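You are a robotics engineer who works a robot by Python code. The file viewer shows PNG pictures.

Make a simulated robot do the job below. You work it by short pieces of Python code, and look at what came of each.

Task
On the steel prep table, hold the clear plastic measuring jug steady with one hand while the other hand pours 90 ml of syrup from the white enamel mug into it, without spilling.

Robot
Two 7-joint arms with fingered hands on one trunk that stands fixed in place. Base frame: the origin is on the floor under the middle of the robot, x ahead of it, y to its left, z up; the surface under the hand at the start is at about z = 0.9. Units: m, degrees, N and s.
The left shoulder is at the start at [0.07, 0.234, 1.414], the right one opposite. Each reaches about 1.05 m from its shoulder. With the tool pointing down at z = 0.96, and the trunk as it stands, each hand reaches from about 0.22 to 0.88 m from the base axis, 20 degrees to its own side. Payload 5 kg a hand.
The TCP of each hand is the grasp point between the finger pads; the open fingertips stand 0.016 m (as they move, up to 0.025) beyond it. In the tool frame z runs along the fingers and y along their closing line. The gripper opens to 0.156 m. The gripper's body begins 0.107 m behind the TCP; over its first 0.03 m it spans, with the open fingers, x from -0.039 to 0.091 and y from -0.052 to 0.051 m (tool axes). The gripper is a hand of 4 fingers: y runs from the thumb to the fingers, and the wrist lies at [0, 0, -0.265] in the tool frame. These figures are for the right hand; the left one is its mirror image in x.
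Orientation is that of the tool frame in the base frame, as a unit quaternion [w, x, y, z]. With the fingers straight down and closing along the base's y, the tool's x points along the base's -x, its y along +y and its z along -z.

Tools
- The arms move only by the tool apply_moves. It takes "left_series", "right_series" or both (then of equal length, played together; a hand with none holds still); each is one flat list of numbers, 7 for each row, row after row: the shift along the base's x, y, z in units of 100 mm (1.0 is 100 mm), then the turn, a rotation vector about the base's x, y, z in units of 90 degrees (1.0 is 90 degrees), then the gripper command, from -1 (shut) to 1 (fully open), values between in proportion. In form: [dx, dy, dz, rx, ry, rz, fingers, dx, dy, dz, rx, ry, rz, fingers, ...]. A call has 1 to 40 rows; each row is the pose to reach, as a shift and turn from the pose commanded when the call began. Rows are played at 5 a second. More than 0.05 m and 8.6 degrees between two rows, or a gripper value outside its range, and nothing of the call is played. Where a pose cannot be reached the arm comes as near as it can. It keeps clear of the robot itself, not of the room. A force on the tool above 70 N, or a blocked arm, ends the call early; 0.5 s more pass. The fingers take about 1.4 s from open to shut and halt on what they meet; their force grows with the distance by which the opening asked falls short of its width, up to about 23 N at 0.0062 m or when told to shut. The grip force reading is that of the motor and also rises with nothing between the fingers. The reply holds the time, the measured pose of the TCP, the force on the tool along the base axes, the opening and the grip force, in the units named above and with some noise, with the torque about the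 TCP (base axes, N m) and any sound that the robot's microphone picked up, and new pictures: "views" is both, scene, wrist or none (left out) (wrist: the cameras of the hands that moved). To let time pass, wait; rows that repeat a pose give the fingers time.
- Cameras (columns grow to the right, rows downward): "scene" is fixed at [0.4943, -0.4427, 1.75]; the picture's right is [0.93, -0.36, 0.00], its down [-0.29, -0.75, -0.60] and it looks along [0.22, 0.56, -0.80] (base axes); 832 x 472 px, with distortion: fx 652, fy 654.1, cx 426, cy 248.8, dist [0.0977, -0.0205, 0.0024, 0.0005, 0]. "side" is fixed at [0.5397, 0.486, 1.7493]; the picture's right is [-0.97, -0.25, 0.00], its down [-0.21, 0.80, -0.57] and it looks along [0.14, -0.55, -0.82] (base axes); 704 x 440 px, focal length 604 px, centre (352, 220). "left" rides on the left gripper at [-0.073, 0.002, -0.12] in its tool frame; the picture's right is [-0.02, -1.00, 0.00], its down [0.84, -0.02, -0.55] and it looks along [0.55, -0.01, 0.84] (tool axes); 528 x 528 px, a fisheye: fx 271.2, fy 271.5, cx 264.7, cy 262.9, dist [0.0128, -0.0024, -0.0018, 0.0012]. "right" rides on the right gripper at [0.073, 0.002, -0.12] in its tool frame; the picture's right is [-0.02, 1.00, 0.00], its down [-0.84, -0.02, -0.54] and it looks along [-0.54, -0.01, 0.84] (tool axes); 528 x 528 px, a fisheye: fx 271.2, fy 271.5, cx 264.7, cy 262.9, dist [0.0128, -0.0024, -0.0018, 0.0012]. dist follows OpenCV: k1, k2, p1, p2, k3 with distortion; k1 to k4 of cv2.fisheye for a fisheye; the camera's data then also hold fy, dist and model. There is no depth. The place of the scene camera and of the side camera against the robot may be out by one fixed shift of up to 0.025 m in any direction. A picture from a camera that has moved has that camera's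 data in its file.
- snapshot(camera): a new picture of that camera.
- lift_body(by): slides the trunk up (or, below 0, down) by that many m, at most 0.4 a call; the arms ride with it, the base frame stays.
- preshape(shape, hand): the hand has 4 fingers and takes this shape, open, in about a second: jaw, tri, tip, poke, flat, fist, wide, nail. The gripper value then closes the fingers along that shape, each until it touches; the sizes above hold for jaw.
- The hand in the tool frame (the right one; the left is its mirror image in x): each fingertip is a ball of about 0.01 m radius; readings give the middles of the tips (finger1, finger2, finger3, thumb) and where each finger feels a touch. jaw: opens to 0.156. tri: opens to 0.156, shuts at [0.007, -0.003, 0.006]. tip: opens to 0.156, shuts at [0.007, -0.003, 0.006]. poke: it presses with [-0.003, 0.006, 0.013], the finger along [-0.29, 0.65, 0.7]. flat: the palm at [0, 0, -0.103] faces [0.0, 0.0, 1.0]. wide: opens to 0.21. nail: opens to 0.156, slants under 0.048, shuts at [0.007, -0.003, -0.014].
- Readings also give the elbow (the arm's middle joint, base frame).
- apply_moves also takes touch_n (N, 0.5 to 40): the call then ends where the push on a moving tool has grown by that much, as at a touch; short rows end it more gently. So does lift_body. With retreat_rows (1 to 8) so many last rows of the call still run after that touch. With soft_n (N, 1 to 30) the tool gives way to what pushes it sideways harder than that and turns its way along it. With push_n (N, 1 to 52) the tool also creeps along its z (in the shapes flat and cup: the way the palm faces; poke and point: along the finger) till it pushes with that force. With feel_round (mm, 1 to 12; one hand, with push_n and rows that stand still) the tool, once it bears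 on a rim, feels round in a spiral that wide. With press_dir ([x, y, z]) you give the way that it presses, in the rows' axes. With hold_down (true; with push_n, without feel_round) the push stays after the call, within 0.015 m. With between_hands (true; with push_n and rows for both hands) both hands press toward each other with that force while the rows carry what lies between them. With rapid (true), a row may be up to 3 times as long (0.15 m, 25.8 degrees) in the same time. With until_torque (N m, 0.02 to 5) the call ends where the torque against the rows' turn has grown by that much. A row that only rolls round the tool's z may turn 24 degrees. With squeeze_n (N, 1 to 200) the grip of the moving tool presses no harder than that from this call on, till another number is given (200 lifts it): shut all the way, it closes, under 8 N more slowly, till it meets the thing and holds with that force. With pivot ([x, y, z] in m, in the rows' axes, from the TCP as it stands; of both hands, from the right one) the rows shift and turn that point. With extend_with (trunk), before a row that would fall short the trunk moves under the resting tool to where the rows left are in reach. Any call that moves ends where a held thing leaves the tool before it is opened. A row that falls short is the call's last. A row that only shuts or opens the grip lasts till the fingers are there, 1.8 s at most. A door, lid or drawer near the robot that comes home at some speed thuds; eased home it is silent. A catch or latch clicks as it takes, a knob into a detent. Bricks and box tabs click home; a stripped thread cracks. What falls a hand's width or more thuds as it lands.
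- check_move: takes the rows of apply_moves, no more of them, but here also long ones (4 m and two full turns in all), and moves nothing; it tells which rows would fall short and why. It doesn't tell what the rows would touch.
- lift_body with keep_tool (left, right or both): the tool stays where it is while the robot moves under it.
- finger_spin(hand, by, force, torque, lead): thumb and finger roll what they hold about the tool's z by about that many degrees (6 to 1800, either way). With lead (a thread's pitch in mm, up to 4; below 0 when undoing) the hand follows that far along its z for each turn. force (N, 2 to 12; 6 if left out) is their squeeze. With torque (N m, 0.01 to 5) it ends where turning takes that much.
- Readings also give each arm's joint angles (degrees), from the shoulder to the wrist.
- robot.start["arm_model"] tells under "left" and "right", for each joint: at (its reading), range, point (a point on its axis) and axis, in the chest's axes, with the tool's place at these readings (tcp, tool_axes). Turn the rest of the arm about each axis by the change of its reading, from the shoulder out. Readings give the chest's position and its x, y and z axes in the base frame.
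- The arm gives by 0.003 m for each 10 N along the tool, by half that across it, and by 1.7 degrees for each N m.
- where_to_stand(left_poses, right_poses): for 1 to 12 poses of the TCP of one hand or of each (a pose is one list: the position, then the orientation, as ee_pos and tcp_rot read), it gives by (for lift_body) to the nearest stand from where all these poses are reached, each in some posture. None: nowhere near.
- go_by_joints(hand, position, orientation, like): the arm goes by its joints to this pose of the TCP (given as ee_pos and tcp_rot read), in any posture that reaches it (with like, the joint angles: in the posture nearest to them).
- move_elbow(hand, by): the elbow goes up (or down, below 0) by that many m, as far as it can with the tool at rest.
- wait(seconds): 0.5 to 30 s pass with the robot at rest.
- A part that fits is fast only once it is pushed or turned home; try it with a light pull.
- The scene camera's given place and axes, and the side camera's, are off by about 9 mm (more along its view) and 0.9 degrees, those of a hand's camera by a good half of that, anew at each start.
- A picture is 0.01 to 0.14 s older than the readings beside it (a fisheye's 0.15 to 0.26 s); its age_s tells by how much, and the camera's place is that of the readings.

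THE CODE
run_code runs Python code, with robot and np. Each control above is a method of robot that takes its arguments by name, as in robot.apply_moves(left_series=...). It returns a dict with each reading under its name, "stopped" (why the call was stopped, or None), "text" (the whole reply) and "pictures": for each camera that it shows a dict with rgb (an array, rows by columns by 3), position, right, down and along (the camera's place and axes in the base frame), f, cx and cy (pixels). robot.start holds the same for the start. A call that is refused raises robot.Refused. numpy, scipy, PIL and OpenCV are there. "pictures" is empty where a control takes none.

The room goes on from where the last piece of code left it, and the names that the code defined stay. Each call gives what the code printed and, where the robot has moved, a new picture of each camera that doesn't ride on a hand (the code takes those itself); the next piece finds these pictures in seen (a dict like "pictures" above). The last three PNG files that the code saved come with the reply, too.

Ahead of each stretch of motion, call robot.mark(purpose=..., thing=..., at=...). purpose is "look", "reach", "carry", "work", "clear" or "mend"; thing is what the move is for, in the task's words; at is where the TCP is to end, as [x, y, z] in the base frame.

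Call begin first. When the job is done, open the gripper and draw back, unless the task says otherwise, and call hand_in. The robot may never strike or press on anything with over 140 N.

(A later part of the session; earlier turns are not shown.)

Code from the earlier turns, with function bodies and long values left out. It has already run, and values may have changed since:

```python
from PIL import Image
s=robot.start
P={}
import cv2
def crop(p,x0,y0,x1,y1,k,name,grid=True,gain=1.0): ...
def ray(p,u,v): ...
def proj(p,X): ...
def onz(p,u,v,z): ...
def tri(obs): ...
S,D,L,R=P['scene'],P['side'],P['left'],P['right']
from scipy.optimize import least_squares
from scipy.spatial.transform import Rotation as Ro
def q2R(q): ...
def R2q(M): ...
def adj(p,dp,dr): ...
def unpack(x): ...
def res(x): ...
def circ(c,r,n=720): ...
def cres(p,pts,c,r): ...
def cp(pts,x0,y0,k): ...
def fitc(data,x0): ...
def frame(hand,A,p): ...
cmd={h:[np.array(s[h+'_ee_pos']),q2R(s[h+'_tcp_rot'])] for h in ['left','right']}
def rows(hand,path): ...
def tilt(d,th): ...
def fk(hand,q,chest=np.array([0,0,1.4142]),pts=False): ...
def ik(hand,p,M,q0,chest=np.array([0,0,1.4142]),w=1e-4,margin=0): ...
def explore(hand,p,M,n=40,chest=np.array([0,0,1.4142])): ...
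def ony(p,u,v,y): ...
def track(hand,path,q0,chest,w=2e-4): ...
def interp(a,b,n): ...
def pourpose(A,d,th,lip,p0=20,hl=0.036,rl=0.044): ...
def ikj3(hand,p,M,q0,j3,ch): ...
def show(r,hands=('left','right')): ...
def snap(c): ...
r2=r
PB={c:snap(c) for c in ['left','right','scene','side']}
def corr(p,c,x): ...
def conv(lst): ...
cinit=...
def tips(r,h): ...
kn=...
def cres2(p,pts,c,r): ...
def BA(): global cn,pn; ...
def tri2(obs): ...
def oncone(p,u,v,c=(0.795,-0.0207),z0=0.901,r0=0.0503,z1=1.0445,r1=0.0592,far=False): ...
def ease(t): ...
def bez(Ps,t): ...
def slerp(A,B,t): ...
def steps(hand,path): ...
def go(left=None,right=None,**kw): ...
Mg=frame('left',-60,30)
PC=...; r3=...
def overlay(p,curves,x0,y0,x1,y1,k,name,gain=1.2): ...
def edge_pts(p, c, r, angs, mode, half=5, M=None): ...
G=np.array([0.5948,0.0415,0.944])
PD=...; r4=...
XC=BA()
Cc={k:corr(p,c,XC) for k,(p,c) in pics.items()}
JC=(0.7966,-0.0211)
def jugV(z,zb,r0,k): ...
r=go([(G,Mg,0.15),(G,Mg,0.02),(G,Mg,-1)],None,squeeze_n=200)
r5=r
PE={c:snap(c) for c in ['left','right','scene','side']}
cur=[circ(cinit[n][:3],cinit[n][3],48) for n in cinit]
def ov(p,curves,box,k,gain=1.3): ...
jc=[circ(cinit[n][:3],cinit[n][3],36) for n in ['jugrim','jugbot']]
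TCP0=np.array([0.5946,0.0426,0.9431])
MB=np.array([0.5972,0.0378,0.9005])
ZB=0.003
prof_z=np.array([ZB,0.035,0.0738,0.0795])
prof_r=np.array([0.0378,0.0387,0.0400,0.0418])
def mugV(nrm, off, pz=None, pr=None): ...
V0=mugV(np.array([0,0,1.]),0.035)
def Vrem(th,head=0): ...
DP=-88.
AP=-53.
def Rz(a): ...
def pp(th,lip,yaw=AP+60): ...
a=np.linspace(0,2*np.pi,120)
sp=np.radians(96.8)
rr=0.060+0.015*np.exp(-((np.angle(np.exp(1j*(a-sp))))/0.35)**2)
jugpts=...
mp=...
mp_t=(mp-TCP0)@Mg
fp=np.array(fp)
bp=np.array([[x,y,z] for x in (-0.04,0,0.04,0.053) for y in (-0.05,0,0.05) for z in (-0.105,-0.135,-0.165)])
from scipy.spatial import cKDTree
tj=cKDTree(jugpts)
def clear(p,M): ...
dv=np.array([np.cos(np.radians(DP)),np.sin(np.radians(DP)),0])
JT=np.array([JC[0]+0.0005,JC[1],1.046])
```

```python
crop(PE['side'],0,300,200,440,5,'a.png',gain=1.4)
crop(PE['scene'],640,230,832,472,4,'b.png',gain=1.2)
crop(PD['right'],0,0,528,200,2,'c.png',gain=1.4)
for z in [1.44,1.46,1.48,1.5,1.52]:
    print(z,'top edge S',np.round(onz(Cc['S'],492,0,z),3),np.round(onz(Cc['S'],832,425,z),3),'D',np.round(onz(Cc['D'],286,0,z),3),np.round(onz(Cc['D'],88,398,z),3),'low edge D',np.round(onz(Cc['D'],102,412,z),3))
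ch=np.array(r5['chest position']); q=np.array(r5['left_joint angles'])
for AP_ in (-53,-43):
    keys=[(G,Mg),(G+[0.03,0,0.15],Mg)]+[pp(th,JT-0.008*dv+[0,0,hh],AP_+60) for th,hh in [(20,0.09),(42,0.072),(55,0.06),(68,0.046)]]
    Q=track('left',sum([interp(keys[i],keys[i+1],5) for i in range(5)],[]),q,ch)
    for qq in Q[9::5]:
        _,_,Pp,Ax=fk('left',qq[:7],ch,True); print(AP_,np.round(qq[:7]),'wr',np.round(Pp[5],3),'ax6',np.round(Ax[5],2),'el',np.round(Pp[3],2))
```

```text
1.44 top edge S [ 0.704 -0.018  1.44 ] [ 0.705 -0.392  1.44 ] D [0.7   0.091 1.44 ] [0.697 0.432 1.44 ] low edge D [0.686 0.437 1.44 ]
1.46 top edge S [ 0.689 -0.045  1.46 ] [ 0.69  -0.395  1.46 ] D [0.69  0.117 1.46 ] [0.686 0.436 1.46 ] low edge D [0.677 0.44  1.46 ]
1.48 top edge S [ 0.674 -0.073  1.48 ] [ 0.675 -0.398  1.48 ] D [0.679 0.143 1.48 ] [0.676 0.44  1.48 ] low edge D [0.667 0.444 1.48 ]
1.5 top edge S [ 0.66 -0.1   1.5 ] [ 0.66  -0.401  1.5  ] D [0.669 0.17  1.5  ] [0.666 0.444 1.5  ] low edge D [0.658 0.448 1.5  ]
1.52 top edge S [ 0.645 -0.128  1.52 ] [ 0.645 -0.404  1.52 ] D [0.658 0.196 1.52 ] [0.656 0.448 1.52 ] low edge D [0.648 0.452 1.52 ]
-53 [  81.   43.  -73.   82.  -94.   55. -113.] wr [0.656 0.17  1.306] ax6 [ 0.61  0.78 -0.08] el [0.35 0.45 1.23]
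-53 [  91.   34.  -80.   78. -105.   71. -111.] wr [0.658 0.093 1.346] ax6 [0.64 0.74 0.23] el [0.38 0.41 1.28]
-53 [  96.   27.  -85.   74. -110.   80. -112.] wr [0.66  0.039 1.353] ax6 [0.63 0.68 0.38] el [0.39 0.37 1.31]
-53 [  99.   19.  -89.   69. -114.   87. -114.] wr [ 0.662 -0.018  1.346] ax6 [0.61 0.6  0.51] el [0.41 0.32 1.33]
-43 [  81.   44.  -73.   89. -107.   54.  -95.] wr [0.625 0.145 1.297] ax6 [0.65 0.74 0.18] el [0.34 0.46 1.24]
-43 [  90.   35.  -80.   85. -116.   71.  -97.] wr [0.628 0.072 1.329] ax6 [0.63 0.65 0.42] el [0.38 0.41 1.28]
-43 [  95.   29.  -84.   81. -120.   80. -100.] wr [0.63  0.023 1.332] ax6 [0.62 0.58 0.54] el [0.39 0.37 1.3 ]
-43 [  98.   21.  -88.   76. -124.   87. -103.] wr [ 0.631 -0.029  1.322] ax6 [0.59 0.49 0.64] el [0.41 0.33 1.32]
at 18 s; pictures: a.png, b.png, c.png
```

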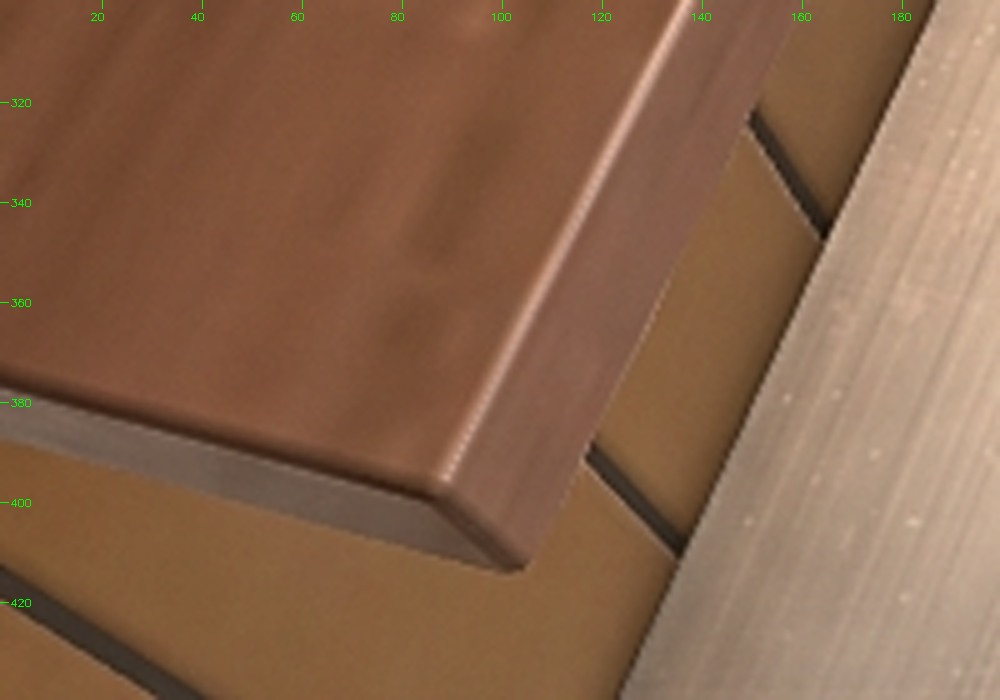

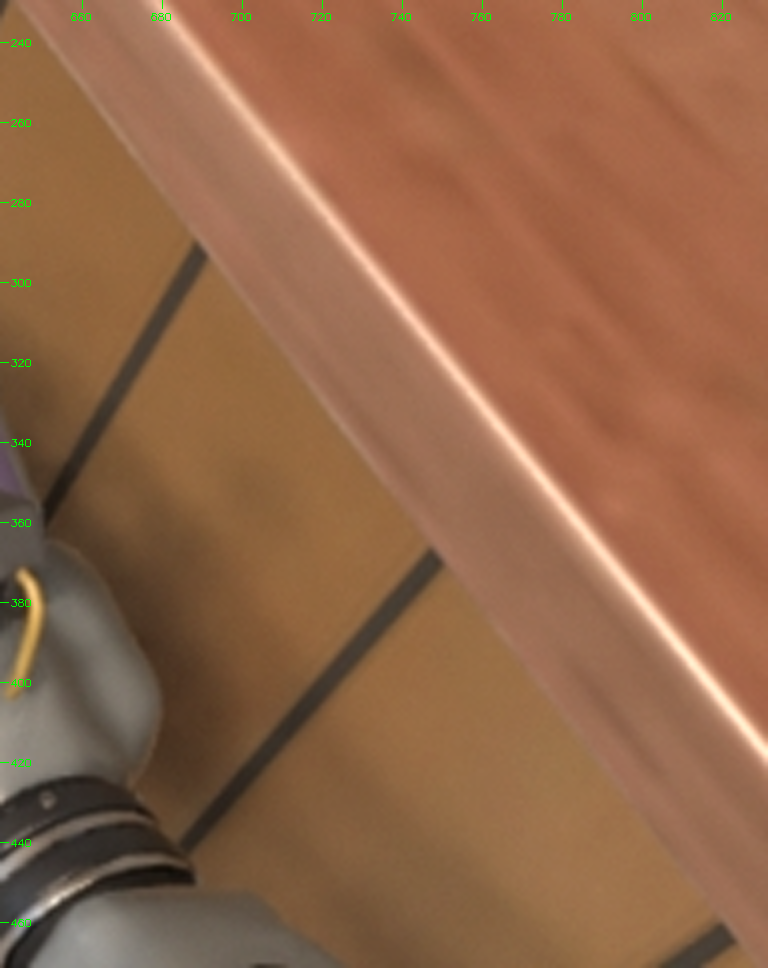

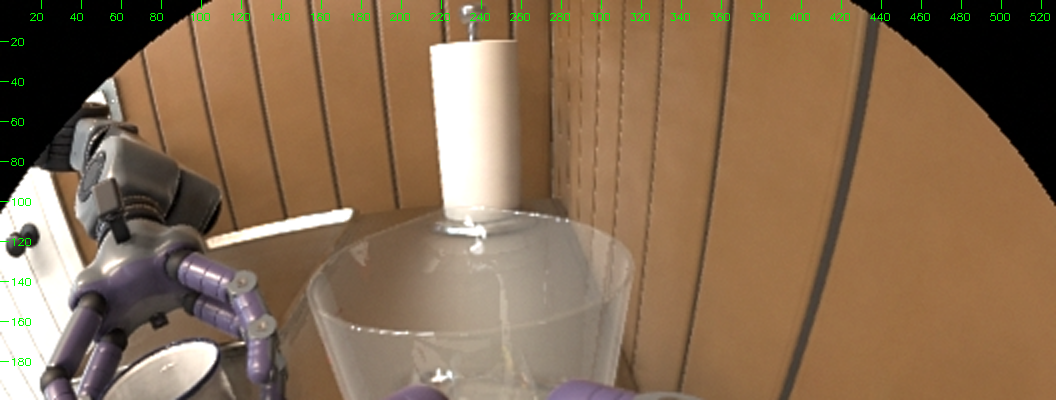

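```python
AP=-44.
LIP=JT-0.008*dv+[-0.005,0,0]
def hh(th): return np.interp(th,[0,20,35,42,48,55,62,68,74],[0.105,0.09,0.078,0.072,0.066,0.06,0.053,0.048,0.045])
def pour(th): return pp(th,LIP+[0,0,hh(th)],AP+60)
def sm(t,a,b): return ease(np.clip((t-a)/(b-a),0,1))
def carry(n,th_end):
    pe,Me=pour(th_end); out=[]
    for t in np.linspace(0,1,n+1)[1:]:
        p=bez([G,G+[0,0,0.15],[0.66,0.055,1.145],pe],ease(t))
        out.append((p,tilt(DP,th_end*sm(t,0.4,1))@Rz((AP+60)*sm(t,0.15,0.8))@Mg,-1))
    return out
pl=carry(22,40)
print(steps('left',pl),'min clear',np.min([clear(p,M) for p,M,g in pl],0))
full=pl+[(*pour(th),-1) for th in (46,52,58,64,70,74)]
c=robot.check_move(left_series=rows('left',full)); print(c['text'])
if c['text'].startswith('every row') and np.min([clear(p,M) for p,M,g in full])>0.012:
    robot.mark(purpose='carry',thing='white enamel mug',at=pl[-1][0].tolist())
    r=go(pl); show(r); r6=r; print(r.get('left_touch'),r['left_fingertips'])
    PF={c:snap(c) for c in ['left','right','scene','side']}
    crop(PF['left'],0,0,528,528,2,'a.png',gain=1.2);crop(PF['right'],0,0,528,528,2,'b.png',gain=1.3)
```

```text
(np.float64(0.0192), np.float64(4.61)) min clear [0.0162 0.0298 0.149 ]
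every row is in reach
left fingertips at the last pose, as now bent (base frame): [[0.83, 0.027, 1.149], [0.814, 0.068, 1.154], [0.75, 0.048, 1.094], [0.766, 0.008, 1.089]]
t 22.9 stopped None chest [0.0, -0.0001, 1.2674]
left [0.7873, 0.0469, 1.1221] [0.316, 0.461, 0.824, 0.094] F [-1.0, -0.2, -3.3] T [-0.02, 0.02, 0.0] gap 0.0692 gf 22.3 q [89.0, 36.6, -77.5, 85.6, -114.6, 70.7, -98.3] el [0.3711, 0.4183, 1.2679]
right [0.8076, -0.117, 1.0117] [-0.414, 0.579, 0.55, 0.438] F [0.4, 0.1, 0.4] T [-0.04, 0.05, -0.01] gap 0.0211 gf 12.3 q [78.4, 31.5, -111.0, 38.5, 4.1, 76.0, 158.0] el [0.3783, -0.3899, 1.1902]
[[-0.0212, 0.0379, 0.0054], [0.0203, 0.0388, 0.0065], [0.0218, -0.0384, 0.0073], [-0.0222, -0.0381, 0.004]] [[-0.0215, 0.0447, 0.0058], [0.0219, 0.0439, 0.0059], [0.0226, -0.0449, 0.0053], [-0.0216, -0.0439, 0.0064]]
at 23 s; pictures: scene, side, a.png, b.png
```

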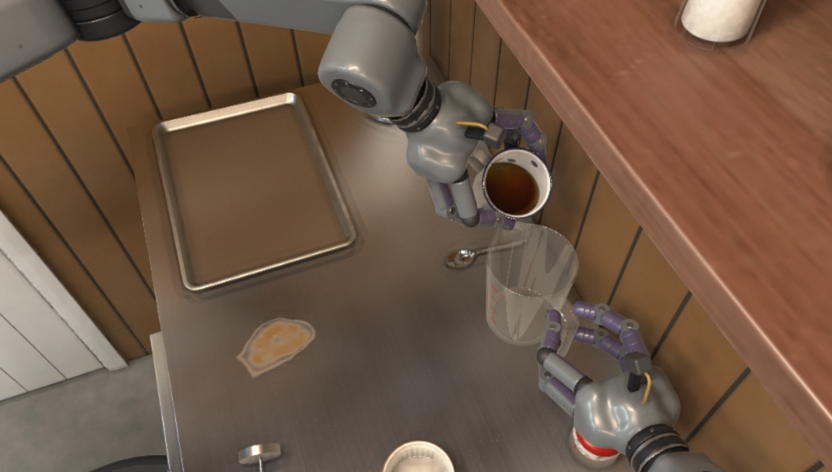

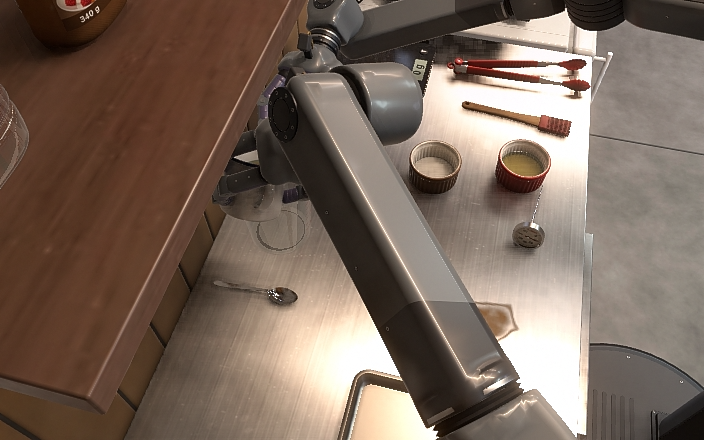

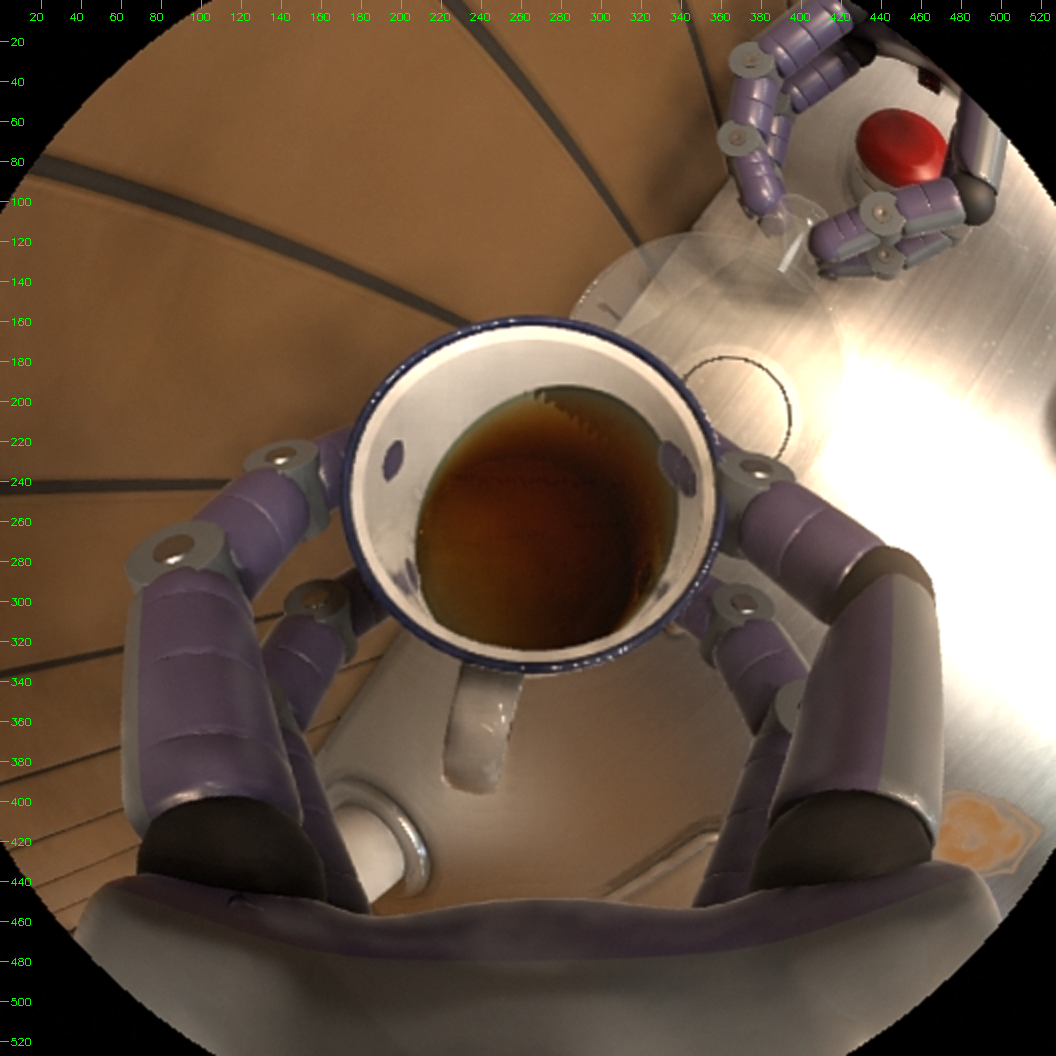

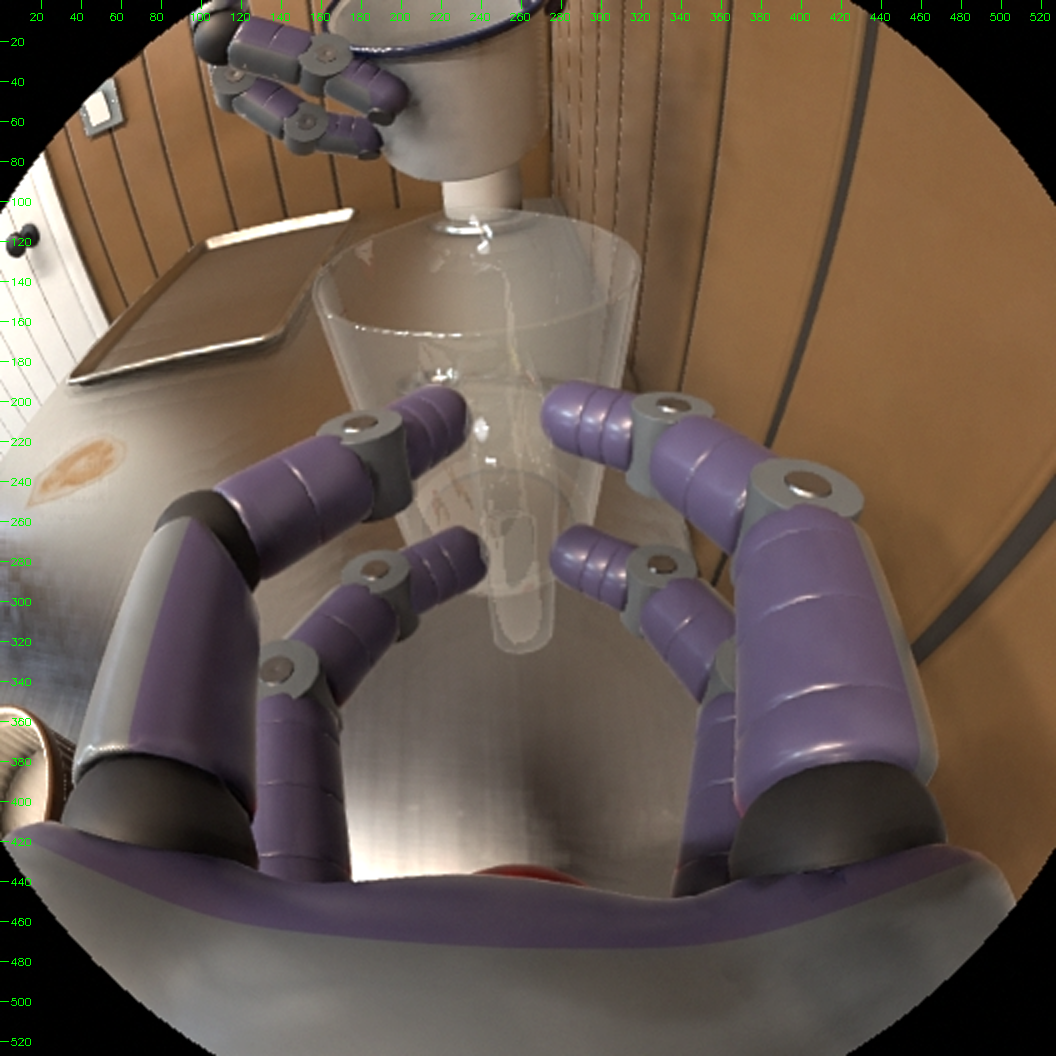

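```python
def mugM(x): return Ro.from_rotvec([x[3],x[4],0]).as_matrix()
def circ3(c,M,r,n=360):
    a=np.linspace(0,2*np.pi,n,endpoint=False); return np.array(c)+r*np.c_[np.cos(a),np.sin(a),0*a]@M.T
def dist_curve(cc,pts):
    out=[];n=len(cc)
    for uv in pts:
        i=np.argmin(((cc-uv)**2).sum(1)); t=cc[(i+1)%n]-cc[i-1]; t/=np.linalg.norm(t); d=np.array(uv)-cc[i]
        out.append(d[0]*t[1]-d[1]*t[0])
    return out
RR=0.0431
def fit_rim(views,x0,it=3,half=(6,4,3)):
    x=np.array(x0,float)
    for k in range(it):
        data=[(p,edge_pts(p,x[:3],RR,angs,'dark',half[k]*sc,M=mugM(x))) for p,angs,sc in views]
        o=least_squares(lambda x:np.concatenate([dist_curve(proj(p,circ3(x[:3],mugM(x),RR)),pts) for p,pts in data]),x,x_scale=[1e-3]*3+[1e-2]*2,loss='soft_l1',f_scale=0.5); x=o.x
    return x,np.sqrt(np.mean(o.fun**2))
def desc(x):
    a=mugM(x)[:,2]; th=np.degrees(np.arccos(a[2])); d=np.degrees(np.arctan2(a[1],a[0]))
    dn=np.array([0,0,-1.]); e=dn-(dn@a)*a; e/=np.linalg.norm(e)
    return th,d,x[:3]+RR*e
LF,SF,RF=corr(PF['left'],'L',XC),corr(PF['scene'],'S',XC),corr(PF['right'],'R',XC)
ptsL=cp([(345,485),(385,390),(450,338),(530,320),(620,340),(690,400),(722,490),(700,580),(630,648),(530,671),(440,650),(370,575)],0,0,2)
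ptsS=[(483,184),(517,150),(550.5,183),(516,218),(492,160),(541,207)]
ptsR=cp([(330,25),(370,53),(450,45),(520,20)],0,0,2)
o=least_squares(lambda x:np.concatenate([dist_curve(proj(p,circ3(x[:3],mugM(x),RR)),pts) for p,pts in [(LF,ptsL),(SF,ptsS),(RF,ptsR)]]),[0.79,0.02,1.15,0.6,-0.1],x_scale=[1e-3]*3+[1e-2]*2)
print(o.x,np.round(o.fun,1),desc(o.x))
xF,e=fit_rim([(LF,range(0,360,10),1),(SF,range(0,360,20),0.6)],o.x); print(xF,e,desc(xF))
xF1,e=fit_rim([(LF,range(0,360,10),1)],o.x); print(xF1,e,desc(xF1))
def intool(x,r):
    M=q2R(r['left_tcp_rot']); a=M.T@mugM(x)[:,2]; c=M.T@(x[:3]-r['left_ee_pos']); return np.round(c,4),np.round(a,3),round(np.degrees(np.arctan2(-a[2],-a[0])),1)
print('now',intool(xF,r6),intool(xF1,r6))
xE,e=fit_rim([(corr(PE['left'],'L',XC),range(0,360,10),1)],[0.5974,0.0379,0.9789,0,0]); print('grasp',xE,e,intool(xE,r5))
crop(PF['scene'],430,90,590,250,6,'a.png',gain=1.3)
overlay(LF,[circ3(xF[:3],mugM(xF),RR,48)],150,140,390,400,4,'b.png',1.4)
crop(PF['right'],90,0,330,130,5,'c.png',gain=1.5)
```

```text
[ 0.78658596  0.02729242  1.14728575  0.57985147 -0.10883378] [-1.5  0.3 -0.4 -0.6 -0.9 -0.6 -0.8 -0.6 -0.8 -0.8 -2.5  0.1  1.4  2.4 -0.2 -0.6  2.2 -0.   2.   0.2 -1.  -1.9] (np.float64(33.80317553013886), np.float64(-100.63031029416271), array([ 0.77997929, -0.00790704,  1.12330743]))
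[ 0.7877719   0.02745487  1.14882439  0.58452391 -0.0421608 ] 0.6280732959523108 (np.float64(33.57775831388807), np.float64(-94.12551142849131), array([ 0.78518861, -0.00836025,  1.12498715]))
[ 0.78777195  0.02749749  1.14883957  0.58209666 -0.04055925] 0.5388925096176844 (np.float64(33.43254533907075), np.float64(-93.98580552884242), array([ 0.78527181, -0.00838397,  1.12509341]))
now (array([-0.0277,  0.0014, -0.018 ]), array([-0.798,  0.036, -0.601]), np.float64(37.0)) (array([-0.0277,  0.0014, -0.018 ]), array([-0.798,  0.039, -0.601]), np.float64(37.0))
grasp [ 0.59688983  0.03772486  0.97851933 -0.01591158  0.01524632] 0.7773334057947786 (array([-0.0334, -0.0005, -0.0132]), array([-0.861,  0.02 , -0.508]), np.float64(30.6))
at 23 s; pictures: a.png, b.png, c.png
```

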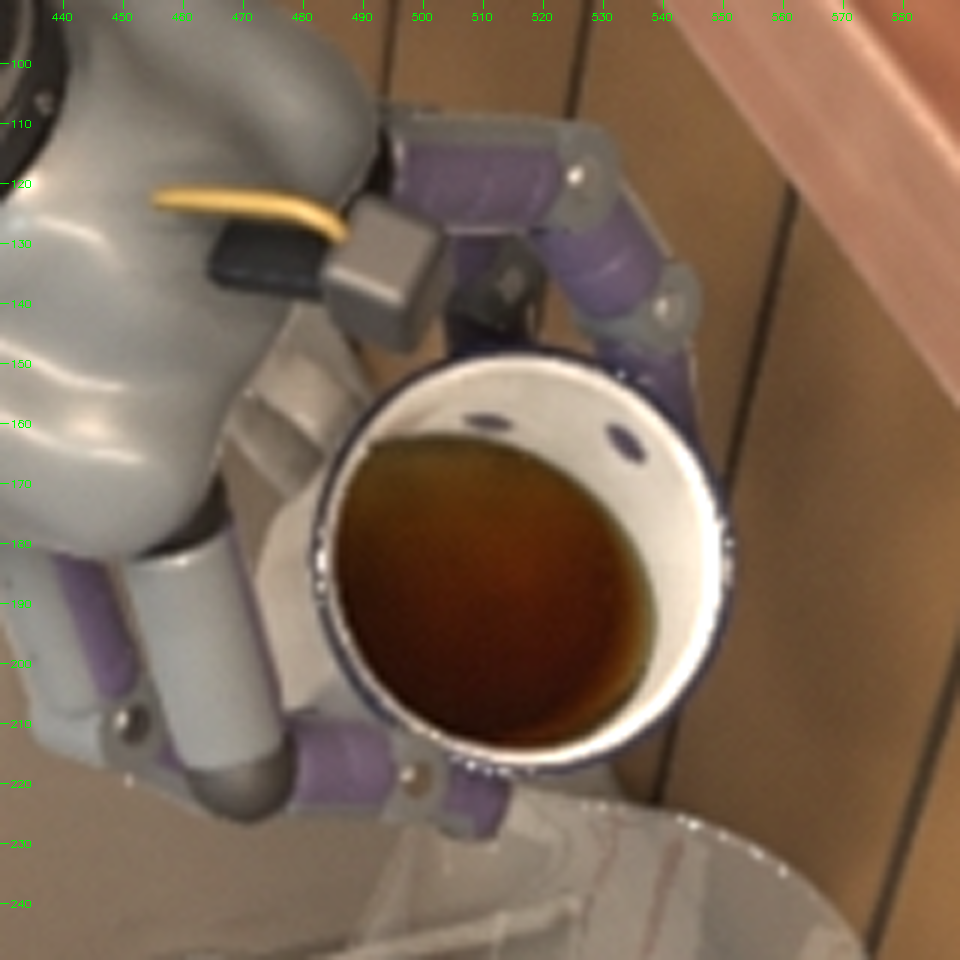

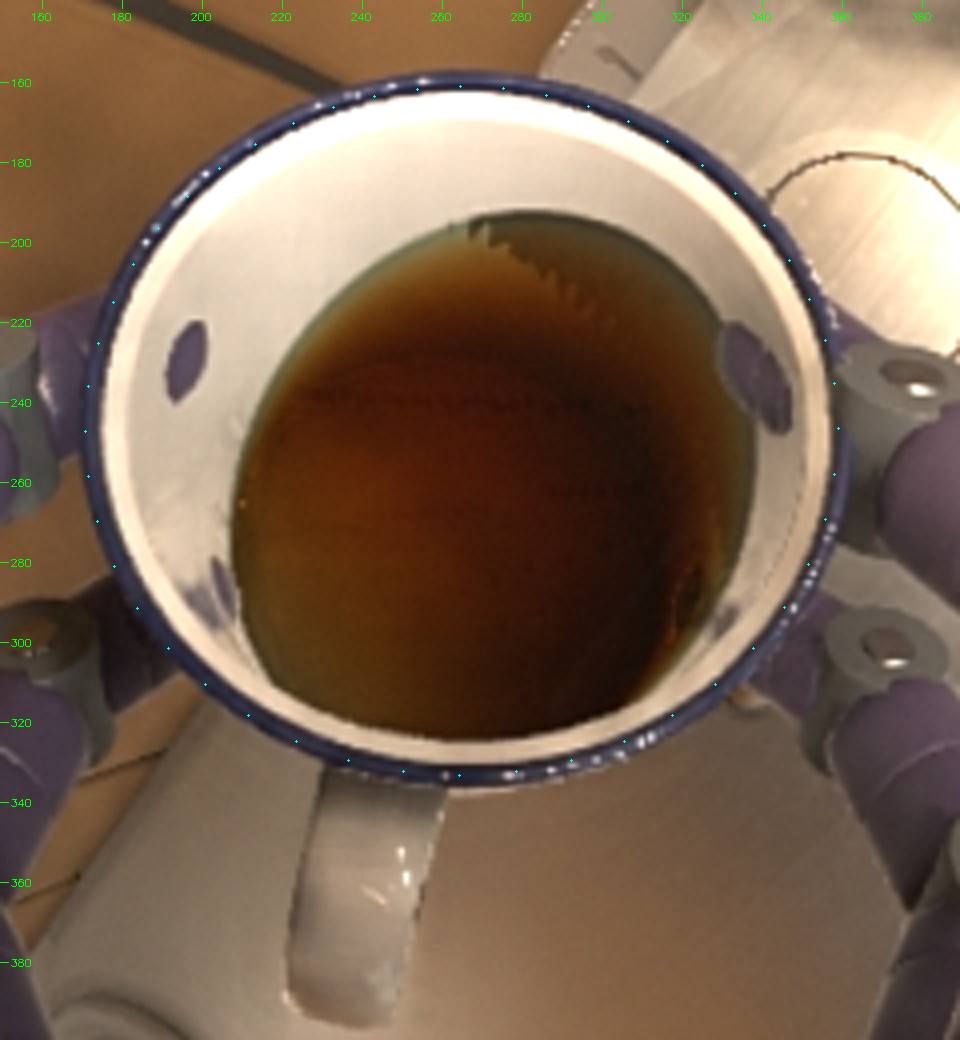

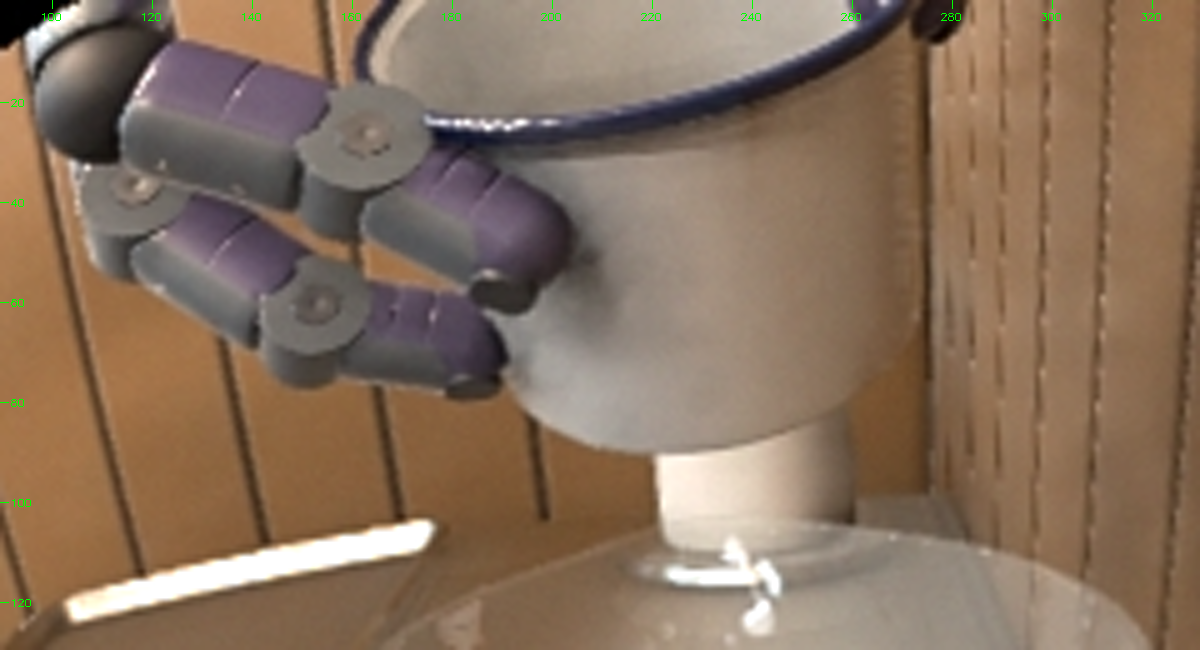

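```python
rr_=robot.snapshot(camera='left'); print(rr_['text'], [k for k in rr_])
for nm,p in [('F',PF['left']),('now',rr_['pictures']['left'])]:
    x,e=fit_rim([(corr(p,'L',XC),range(0,360,10),1)],xF); print(nm,p['age_s'],np.round(x,4),round(e,2),intool(x,r6))
for nm,p in [('F scene',PF['scene']),('seen',seen['scene']),('now',snap('scene'))]:
    x,e=fit_rim([(corr(p,'S',XC),range(0,360,10),0.6),(LF,range(0,360,30),1)],xF); print(nm,p['age_s'],np.round(x,4),round(e,2))
print(r5['text']); print(r6['text'])
```

```text
taken ['stopped', 'text', 'taken', 'pictures']
F 0.227 [ 0.7878  0.0275  1.1489  0.5829 -0.0406] 0.54 (array([-0.0277,  0.0014, -0.018 ]), array([-0.798,  0.039, -0.601]), np.float64(37.0))
now 0.227 [ 0.7878  0.0275  1.1488  0.582  -0.0406] 0.55 (array([-0.0277,  0.0015, -0.018 ]), array([-0.798,  0.039, -0.602]), np.float64(37.0))
F scene 0.04 [0.7893 0.0283 1.1497 0.5292 0.0211] 0.92
seen 0.04 [0.7892 0.0283 1.1497 0.5312 0.0218] 0.92
now 0.04 [ 0.7881  0.0276  1.1496  0.5731 -0.0156] 0.9
time_s: 17.5
left_ee_pos: [0.5946, 0.0426, 0.943]
left_tcp_rot: [0.432, 0.432, 0.752, -0.249]
left_ft_force: [0.3, 0.0, 0.6]
left_mean force: [0.05, -0.03, -0.07]
left_wrist_torque: [0.11, 0.05, 0.04]
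left_finger_gap: 0.0716
left_gripper_force: 23.3
left_shape: jaw
left_fingertips: [[-0.0214, 0.0438, 0.0056], [0.0218, 0.0443, 0.0064], [0.0226, -0.0449, 0.0053], [-0.0219, -0.0458, 0.0057]]
left_touch: [[-0.0228, 0.039, 0.0042], [0.0214, 0.0386, 0.0069], [0.0215, -0.0395, 0.0072], [-0.0218, -0.0392, 0.0003]]
left_joint angles: [44.8, 66.7, -71.4, 110.4, -72.4, 20.5, -138.2]
left_elbow: [0.1944, 0.5457, 1.1597]
right_ee_pos: [0.8072, -0.117, 1.0118]
right_tcp_rot: [-0.413, 0.579, 0.551, 0.437]
right_ft_force: [-0.4, 0.4, 0.0]
right_mean force: [-0.15, 0.15, 0.08]
right_wrist_torque: [-0.04, 0.02, 0.01]
right_finger_gap: 0.0211
right_gripper_force: 11.8
right_shape: jaw
right_fingertips: [[0.0223, 0.0179, 0.0053], [-0.0222, 0.0193, 0.0048], [-0.0228, -0.017, 0.0048], [0.0217, -0.0192, 0.0057]]
right_touch: [[0.0217, 0.0109, 0.004], [-0.0217, 0.0122, 0.0055], [-0.0222, -0.009, 0.006], [0.0216, -0.0116, 0.0074]]
right_joint angles: [78.0, 31.2, -111.0, 37.8, 4.3, 76.2, 157.7]
right_elbow: [0.3777, -0.3903, 1.1922]
left joints allow a turn about the tool's z of: [30.0, -360.0]
trunk travel left (down, up): [-0.656, 0.284]
chest position: [-0.0003, 0.0006, 1.2708]
chest axes: [[1.0, 0.0, -0.0002], [0.0, 1.0, 0.0001], [0.0002, -0.0001, 1.0]]
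time_s: 22.9
left_ee_pos: [0.7873, 0.0469, 1.1221]
left_tcp_rot: [0.316, 0.461, 0.824, 0.094]
left_ft_force: [-1.0, -0.2, -3.3]
left_wrist_torque: [-0.02, 0.02, 0.0]
left_finger_gap: 0.0692
left_gripper_force: 22.3
left_shape: jaw
left_fingertips: [[-0.0215, 0.0447, 0.0058], [0.0219, 0.0439, 0.0059], [0.0226, -0.0449, 0.0053], [-0.0216, -0.0439, 0.0064]]
left_touch: [[-0.0212, 0.0379, 0.0054], [0.0203, 0.0388, 0.0065], [0.0218, -0.0384, 0.0073], [-0.0222, -0.0381, 0.004]]
left_joint angles: [89.0, 36.6, -77.5, 85.6, -114.6, 70.7, -98.3]
left_elbow: [0.3711, 0.4183, 1.2679]
right_ee_pos: [0.8076, -0.117, 1.0117]
right_tcp_rot: [-0.414, 0.579, 0.55, 0.438]
right_ft_force: [0.4, 0.1, 0.4]
right_wrist_torque: [-0.04, 0.05, -0.01]
right_finger_gap: 0.0211
right_gripper_force: 12.3
right_shape: jaw
right_fingertips: [[0.0224, 0.0171, 0.0053], [-0.0222, 0.0193, 0.0048], [-0.0228, -0.017, 0.0048], [0.0217, -0.0192, 0.0057]]
right_touch: [[0.0219, 0.0114, 0.0039], [-0.022, 0.0119, 0.0054], [-0.0222, -0.0101, 0.0061], [0.022, -0.0117, 0.0068]]
right_joint angles: [78.4, 31.5, -111.0, 38.5, 4.1, 76.0, 158.0]
right_elbow: [0.3783, -0.3899, 1.1902]
left joints allow a turn about the tool's z of: [70.0, -300.0]
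trunk travel left (down, up): [-0.656, 0.284]
chest position: [0.0, -0.0001, 1.2674]
chest axes: [[1.0, 0.0, -0.0006], [0.0, 1.0, 0.0], [0.0006, 0.0, 1.0]]
at 23 s; pictures: none, as the robot has not moved
```

```python
def set_mug(x,r):
    global a_t,c_t,mp_t
    M=q2R(r['left_tcp_rot']); a_t=M.T@mugM(x)[:,2]; c_t=M.T@(x[:3]-r['left_ee_pos'])
    f=np.array([0,0,1.]); f=f-(f@a_t)*a_t; f/=np.linalg.norm(f); B=np.c_[f,np.cross(a_t,f),a_t]
    mp_t=c_t+(mp-MB-[0,0,0.0784])@B.T
    return B
def pour2(th,beta,lip=None,dp=None):
    dp=DP if dp is None else dp
    Mm=tilt(dp,th)@Rz(dp+beta); M=Mm@Bt.T
    lip=LIP+[0,0,hh(th)] if lip is None else lip
    lt=c_t+Bt@np.array([RR*np.cos(np.radians(beta)),-RR*np.sin(np.radians(beta)),0.001])
    return lip-M@lt,M
Bt=set_mug(xF,r6)
Mm=q2R(r6['left_tcp_rot'])@Bt; dn=Mm.T@[0,0,-1]; print('beta now',np.degrees(np.arctan2(-dn[1],dn[0])))
print('cmd vs actual',cmd['left'][0]-r6['left_ee_pos'],np.degrees(Ro.from_matrix(cmd['left'][1]@q2R(r6['left_tcp_rot']).T).as_rotvec()))
ch=np.array(r6['chest position']); q=np.array(r6['left_joint angles'])
_,_,Pp,Ax=fk('left',q,ch,True)
for s_ in (0.05,0.06,0.07,0.08,0.09): print(s_,proj(Cc['D'],Pp[5]+s_*Ax[5]).round())
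for beta in (38,44):
  qq=q.copy()
  for th in (40,47,55,62,68):
    p,M=pour2(th,beta); tip=p+M@[-0.022,-0.045,0.006]; lip=LIP+[0,0,hh(th)]
    qq,e=ik('left',p,M,qq,ch,w=2e-4); _,_,Pp,Ax=fk('left',qq,ch,True)
    cdisc=Pp[5]+0.078*Ax[5]; u=np.array([0,0,1.])-Ax[5][2]*Ax[5]; u/=np.linalg.norm(u)
    print(beta,th,np.round(p,3),clear(p,M),'tip-lip',np.round(tip-lip,3),'top',np.round(cdisc+0.035*u,3),np.round(qq))
```

```text
beta now 50.36784949316009
cmd vs actual [-0.00124601 -0.00042511 -0.00042347] [0.101287   0.05292126 0.0277382 ]
0.05 [[331. 110.]]
0.06 [[323. 111.]]
0.07 [[313. 112.]]
0.08 [[304. 113.]]
0.09 [[295. 114.]]
38 40 [0.788 0.043 1.122] (np.float64(0.0163), np.float64(0.0357), np.float64(0.156)) tip-lip [-0.028  0.015 -0.014] top [0.7   0.112 1.408] [  91.   31.  -78.   76. -110.   78. -108.]
38 47 [0.788 0.042 1.123] (np.float64(0.0153), np.float64(0.0367), np.float64(0.153)) tip-lip [-0.028  0.017 -0.012] top [0.698 0.078 1.415] [  94.   27.  -81.   74. -112.   82. -109.]
38 55 [0.788 0.04  1.123] (np.float64(0.0159), np.float64(0.0385), np.float64(0.146)) tip-lip [-0.028  0.019 -0.01 ] top [0.696 0.039 1.418] [  96.   23.  -84.   71. -115.   87. -110.]
38 62 [0.789 0.038 1.123] (np.float64(0.0178), np.float64(0.0349), np.float64(0.137)) tip-lip [-0.028  0.02  -0.007] top [0.694 0.005 1.415] [  98.   18.  -86.   68. -118.   91. -112.]
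38 68 [0.789 0.035 1.123] (np.float64(0.0213), np.float64(0.0321), np.float64(0.13)) tip-lip [-0.028  0.02  -0.005] top [ 0.692 -0.025  1.411] [  99.   15.  -89.   65. -120.   93. -113.]
44 40 [0.788 0.043 1.122] (np.float64(0.0163), np.float64(0.0319), np.float64(0.149)) tip-lip [-0.024  0.014 -0.016] top [0.681 0.094 1.405] [  92.   31.  -79.   80. -115.   78. -100.]
44 47 [0.788 0.042 1.122] (np.float64(0.0154), np.float64(0.0325), np.float64(0.146)) tip-lip [-0.024  0.015 -0.014] top [0.679 0.062 1.41 ] [  94.   28.  -82.   78. -117.   82. -101.]
44 55 [0.788 0.04  1.123] (np.float64(0.0158), np.float64(0.0341), np.float64(0.14)) tip-lip [-0.024  0.017 -0.012] top [0.677 0.024 1.411] [  96.   23.  -85.   75. -120.   86. -103.]
44 62 [0.788 0.038 1.122] (np.float64(0.0177), np.float64(0.0335), np.float64(0.13)) tip-lip [-0.024  0.019 -0.01 ] top [ 0.675 -0.009  1.406] [  98.   19.  -87.   72. -122.   90. -105.]
44 68 [0.788 0.035 1.123] (np.float64(0.0212), np.float64(0.0297), np.float64(0.123)) tip-lip [-0.024  0.02  -0.007] top [ 0.673 -0.037  1.401] [  99.   15.  -90.   69. -124.   93. -107.]
at 23 s; pictures: none, as the robot has not moved
```

```python
def tile(items,k=4,hw=40):
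    return np.hstack([crop(p,u-hw,v-hw,u+hw,v+hw,k,None,gain=1.8) for p,u,v in items])
Image.fromarray(np.hstack([crop(P['side'],377,50,457,160,4,None,gain=2),crop(PB['side'],356,210,436,320,4,None,gain=2),crop(PC['side'],470,325,550,435,4,None,gain=2),crop(PF['side'],242,57,322,167,4,None,gain=2)])).save('a.png')
crop(P['scene'],130,10,270,180,5,'b.png',gain=2.2)
Image.fromarray(tile([(PC['scene'],193,116),(PD['scene'],233,173),(PF['scene'],352,94)],5)).save('c.png')
```

```text
at 23 s; pictures: a.png, b.png, c.png
```

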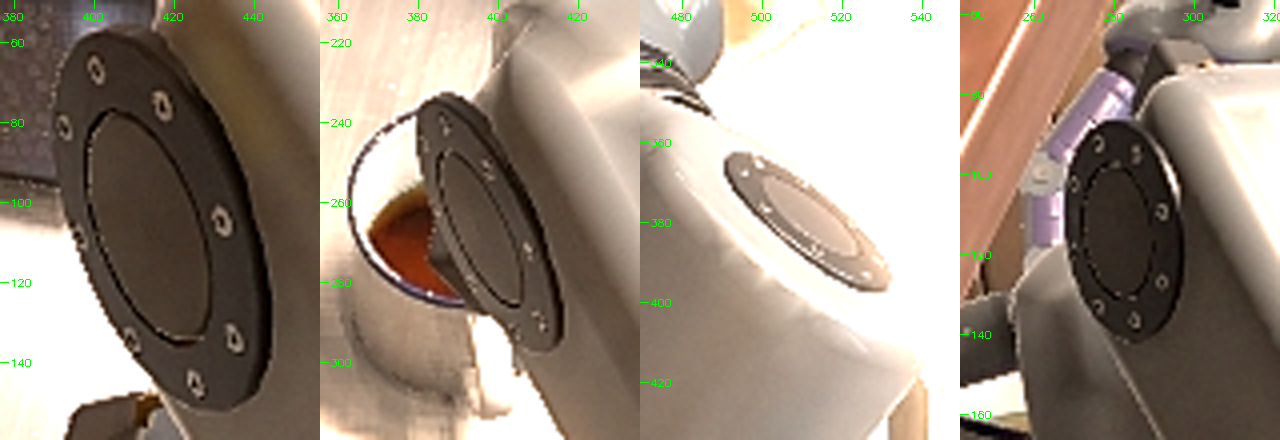

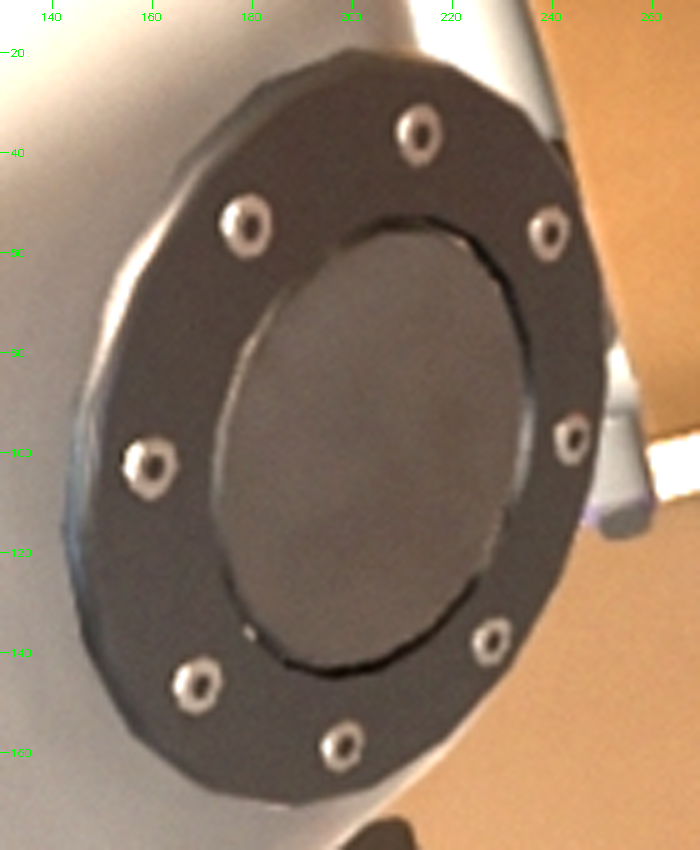

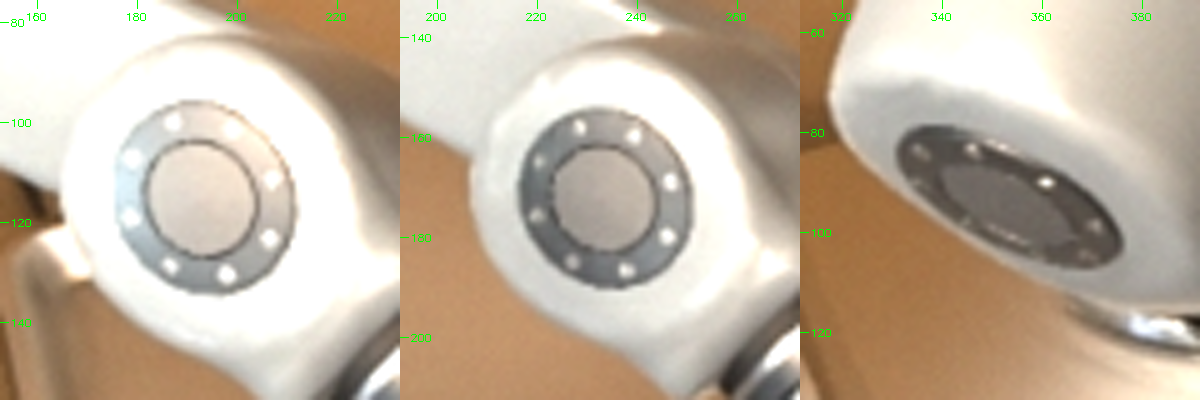

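```python
def wrist(r,h):
    M=q2R(r[h+'_tcp_rot']); q=r[h+'_joint angles']; _,B,Pp,Ax=fk(h,q,np.array(r['chest position']),True)
    ax=M@(B.T@Ax[5]); return np.array(r[h+'_ee_pos'])-0.265*M[:,2],ax
dob=[('D',s,'left',0,(414.0,105.7)),('D',r2,'left',0,(395.6,266.3)),('D',r3,'left',0,(512,378.6)),('D',r6,'left',0,(281,114.2)),
('S',s,'right',2,(204.2,98.3)),('S',r3,'left',1,(193,115.3)),('S',r4,'left',1,(233.3,172.3)),('S',r6,'left',1,(353,93.7))]
for c,r_,h,i,uv in dob:
    w,ax=wrist(r_,h); o_,d_=ray(Cc[c],*uv); A_=np.c_[ax,-d_]; t=np.linalg.lstsq(A_,o_-w,rcond=None)[0]; print(c,h,np.round(t,4),np.round(np.linalg.norm(A_@t-(o_-w)),4))
def f(x,v=False):
    X_=XC.copy(); X_[3:15]+=x[:12]; Cx={'S':corr(S,'S',X_),'D':corr(D,'D',X_)}; r=[]
    for c,r_,h,i,uv in dob:
        w,ax=wrist(r_,h); sv=[x[12],x[13],x[14]][i]; Pn=w+sv*ax; e=proj(Cx[c],Pn)[0]-uv
        r+=list(e*np.linalg.norm(Pn-Cx[c]['position'])/620/0.001)
    r.append((abs(x[14])-abs(x[12]))/0.0005 if abs(x[14])>0.07 else (abs(x[14])-abs(x[13]))/0.0005)
    for c in 'SD':
        for Pn in [[0.6,0.04,0.98],[0.8,-0.02,1.04],[0.8,-0.23,0.95],[0.73,0.1,0.9],[0.57,-0.2,0.94]]:
            r+=list((proj(Cx[c],np.array(Pn))[0]-proj(Cc[c],np.array(Pn))[0])/0.7)
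    for k,Xn,uv in kn: r+=list((proj(Cx[k],Xn)[0]-uv)/1.5)
    r+=list(x[:12]/0.01)
    return (Cx,np.array(r)) if v else np.array(r)
w,ax=wrist(s,'right'); o_,d_=ray(Cc['S'],204.2,98.3); s2=np.linalg.lstsq(np.c_[ax,-d_],o_-w,rcond=None)[0][0]
o=least_squares(f,np.r_[np.zeros(12),0.105,-0.06,s2],x_scale=1e-3); Cx,e=f(o.x,True); print(np.round(o.x,4),np.round(e[:17],1))
lowS=cp([(22,2),(205,247),(440,560),(735,925)],640,230,4); lowD=cp([(525,565),(590,445),(750,118),(815,2)],0,300,5)
for z in (1.40,1.42,1.44,1.46): print(z,[round(onz(Cx['S'],*uv,z)[0],4) for uv in lowS],[round(onz(Cx['D'],*uv,z)[0],4) for uv in lowD])
```

```text
D left [0.1019 0.2941] 0.0021
D left [0.1011 0.4141] 0.002
D left [-0.0383  0.6293] 0.0007
D left [0.1025 0.534 ] 0.0012
S right [-0.0957  0.2255] 0.0021
S left [-0.0335  0.9032] 0.0002
S left [-0.0326  0.9217] 0.0004
S left [-0.0363  0.6665] 0.0018
[-0.0429 -0.0171 -0.0032 -0.0187  0.0461 -0.0063  0.0759 -0.0236 -0.0018 -0.0363 -0.084   0.1482  0.032  -0.0441 -0.0466] [  1.6 -12.8  23.7 -22.9 -34.7  44.2  20.1   8.4  -7.9  -5.1  -3.4  -2.5  -4.   -0.1  13.8  13.2   5. ]
1.4 [np.float64(0.7071), np.float64(0.7062), np.float64(0.7051), np.float64(0.7063)] [np.float64(0.7005), np.float64(0.6977), np.float64(0.6919), np.float64(0.6885)]
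1.42 [np.float64(0.6923), np.float64(0.6915), np.float64(0.6904), np.float64(0.6916)] [np.float64(0.6878), np.float64(0.6851), np.float64(0.6797), np.float64(0.6765)]
1.44 [np.float64(0.6776), np.float64(0.6768), np.float64(0.6758), np.float64(0.6769)] [np.float64(0.6751), np.float64(0.6726), np.float64(0.6675), np.float64(0.6644)]
1.46 [np.float64(0.6628), np.float64(0.6621), np.float64(0.6612), np.float64(0.6622)] [np.float64(0.6624), np.float64(0.6601), np.float64(0.6553), np.float64(0.6524)]
at 23 s; pictures: none, as the robot has not moved
```

```python
dob[2]=('D',r3,'left',1,(512,378.6))
o=least_squares(f,np.r_[np.zeros(12),0.10,-0.035,-0.1],x_scale=1e-3); Cx,e=f(o.x,True); print(np.round(o.x,4),np.round(e,1))
for z in (1.38,1.40,1.42,1.44,1.46): print(z,[float(round(onz(Cx['S'],*uv,z)[0],4)) for uv in lowS],[float(round(onz(Cx['D'],*uv,z)[0],4)) for uv in lowD])
print('swivel options at the pour')
for beta in (44,48):
  for th in (47,65):
    p,M=pour2(th,beta)
    for j3 in (-85,-65,-45):
        qq=ikj3('left',p,M,q.copy(),j3,ch); _,_,Pp,Ax=fk('left',qq,ch,True)
        cdisc=Pp[5]+0.098*Ax[5]; u=np.array([0,0,1.])-Ax[5][2]*Ax[5]; u/=np.linalg.norm(u)
        print(beta,th,np.round(qq),'top',np.round(cdisc+0.033*u,3),'elbow',np.round(Pp[3],2))
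```

```text
[ 0.0064 -0.0002 -0.0001 -0.0005 -0.0074 -0.0005  0.0018  0.0022  0.0013  0.0022 -0.0019  0.003   0.101  -0.0362 -0.101 ] [ 0.2 -0.2  0.1  0.6 -0.4  1.3  0.2  0.   0.3 -0.3 -0.7  0.3 -0.7  0.6  0.3  0.7 -0.1  0.3 -0.3  0.2 -0.2 -0.   0.3  1.1 -0.3 -0.8 -0.3  0.1 -0.3 -0.4  0.1
 -0.3  0.2  0.2  0.3  0.1 -0.4  0.1 -0.9 -0.3 -0.9  0.3  0.2  0.2  0.   0.3 -0.3 -0.  -0.6  0.3 -0.5  0.5 -0.6  0.6 -0.  -0.  -0.1 -0.7 -0.   0.2  0.2  0.1
  0.2 -0.2  0.3]
1.38 [0.7335, 0.7328, 0.7319, 0.7332] [0.7117, 0.7109, 0.7107, 0.7095]
1.4 [0.7199, 0.7192, 0.7184, 0.7197] [0.7022, 0.7014, 0.7012, 0.7001]
1.42 [0.7063, 0.7057, 0.7049, 0.7061] [0.6926, 0.6919, 0.6917, 0.6907]
1.44 [0.6927, 0.6921, 0.6913, 0.6925] [0.6831, 0.6824, 0.6822, 0.6812]
1.46 [0.6791, 0.6785, 0.6778, 0.6789] [0.6735, 0.6729, 0.6727, 0.6718]
swivel options at the pour
44 47 [  96.   28.  -85.   78. -115.   80. -101.] top [0.692 0.074 1.417] elbow [0.39 0.37 1.31]
44 47 [  82.   25.  -65.   79. -130.   90. -106.] top [0.689 0.081 1.415] elbow [0.4  0.36 1.24]
44 47 [  69.   19.  -45.   81. -147.   98. -115.] top [0.682 0.091 1.41 ] elbow [0.4  0.32 1.16]
44 65 [  96.   17.  -85.   71. -126.   93. -107.] top [ 0.686 -0.011  1.415] elbow [0.41 0.31 1.31]
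44 65 [  82.   16.  -65.   73. -144.  102. -114.] top [ 0.68  -0.003  1.413] elbow [0.42 0.3  1.24]
44 65 [  69.    9.  -45.   77. -166.  108. -126.] top [0.671 0.009 1.41 ] elbow [0.4  0.26 1.16]
48 47 [  96.   28.  -85.   80. -118.   81.  -96.] top [0.68  0.061 1.414] elbow [0.39 0.37 1.3 ]
48 47 [  81.   25.  -65.   81. -133.   90. -102.] top [0.676 0.069 1.412] elbow [0.4  0.36 1.23]
48 47 [  67.   19.  -45.   84. -150.   98. -112.] top [0.669 0.08  1.406] elbow [0.39 0.32 1.16]
48 65 [  96.   18.  -85.   74. -129.   93. -103.] top [ 0.673 -0.02   1.408] elbow [0.41 0.31 1.3 ]
48 65 [  81.   16.  -65.   76. -148.  102. -111.] top [ 0.667 -0.012  1.407] elbow [0.41 0.3  1.23]
48 65 [  67.    9.  -45.   79. -170.  107. -123.] top [0.658 0.001 1.403] elbow [0.4  0.27 1.15]
at 23 s; pictures: none, as the robot has not moved
```

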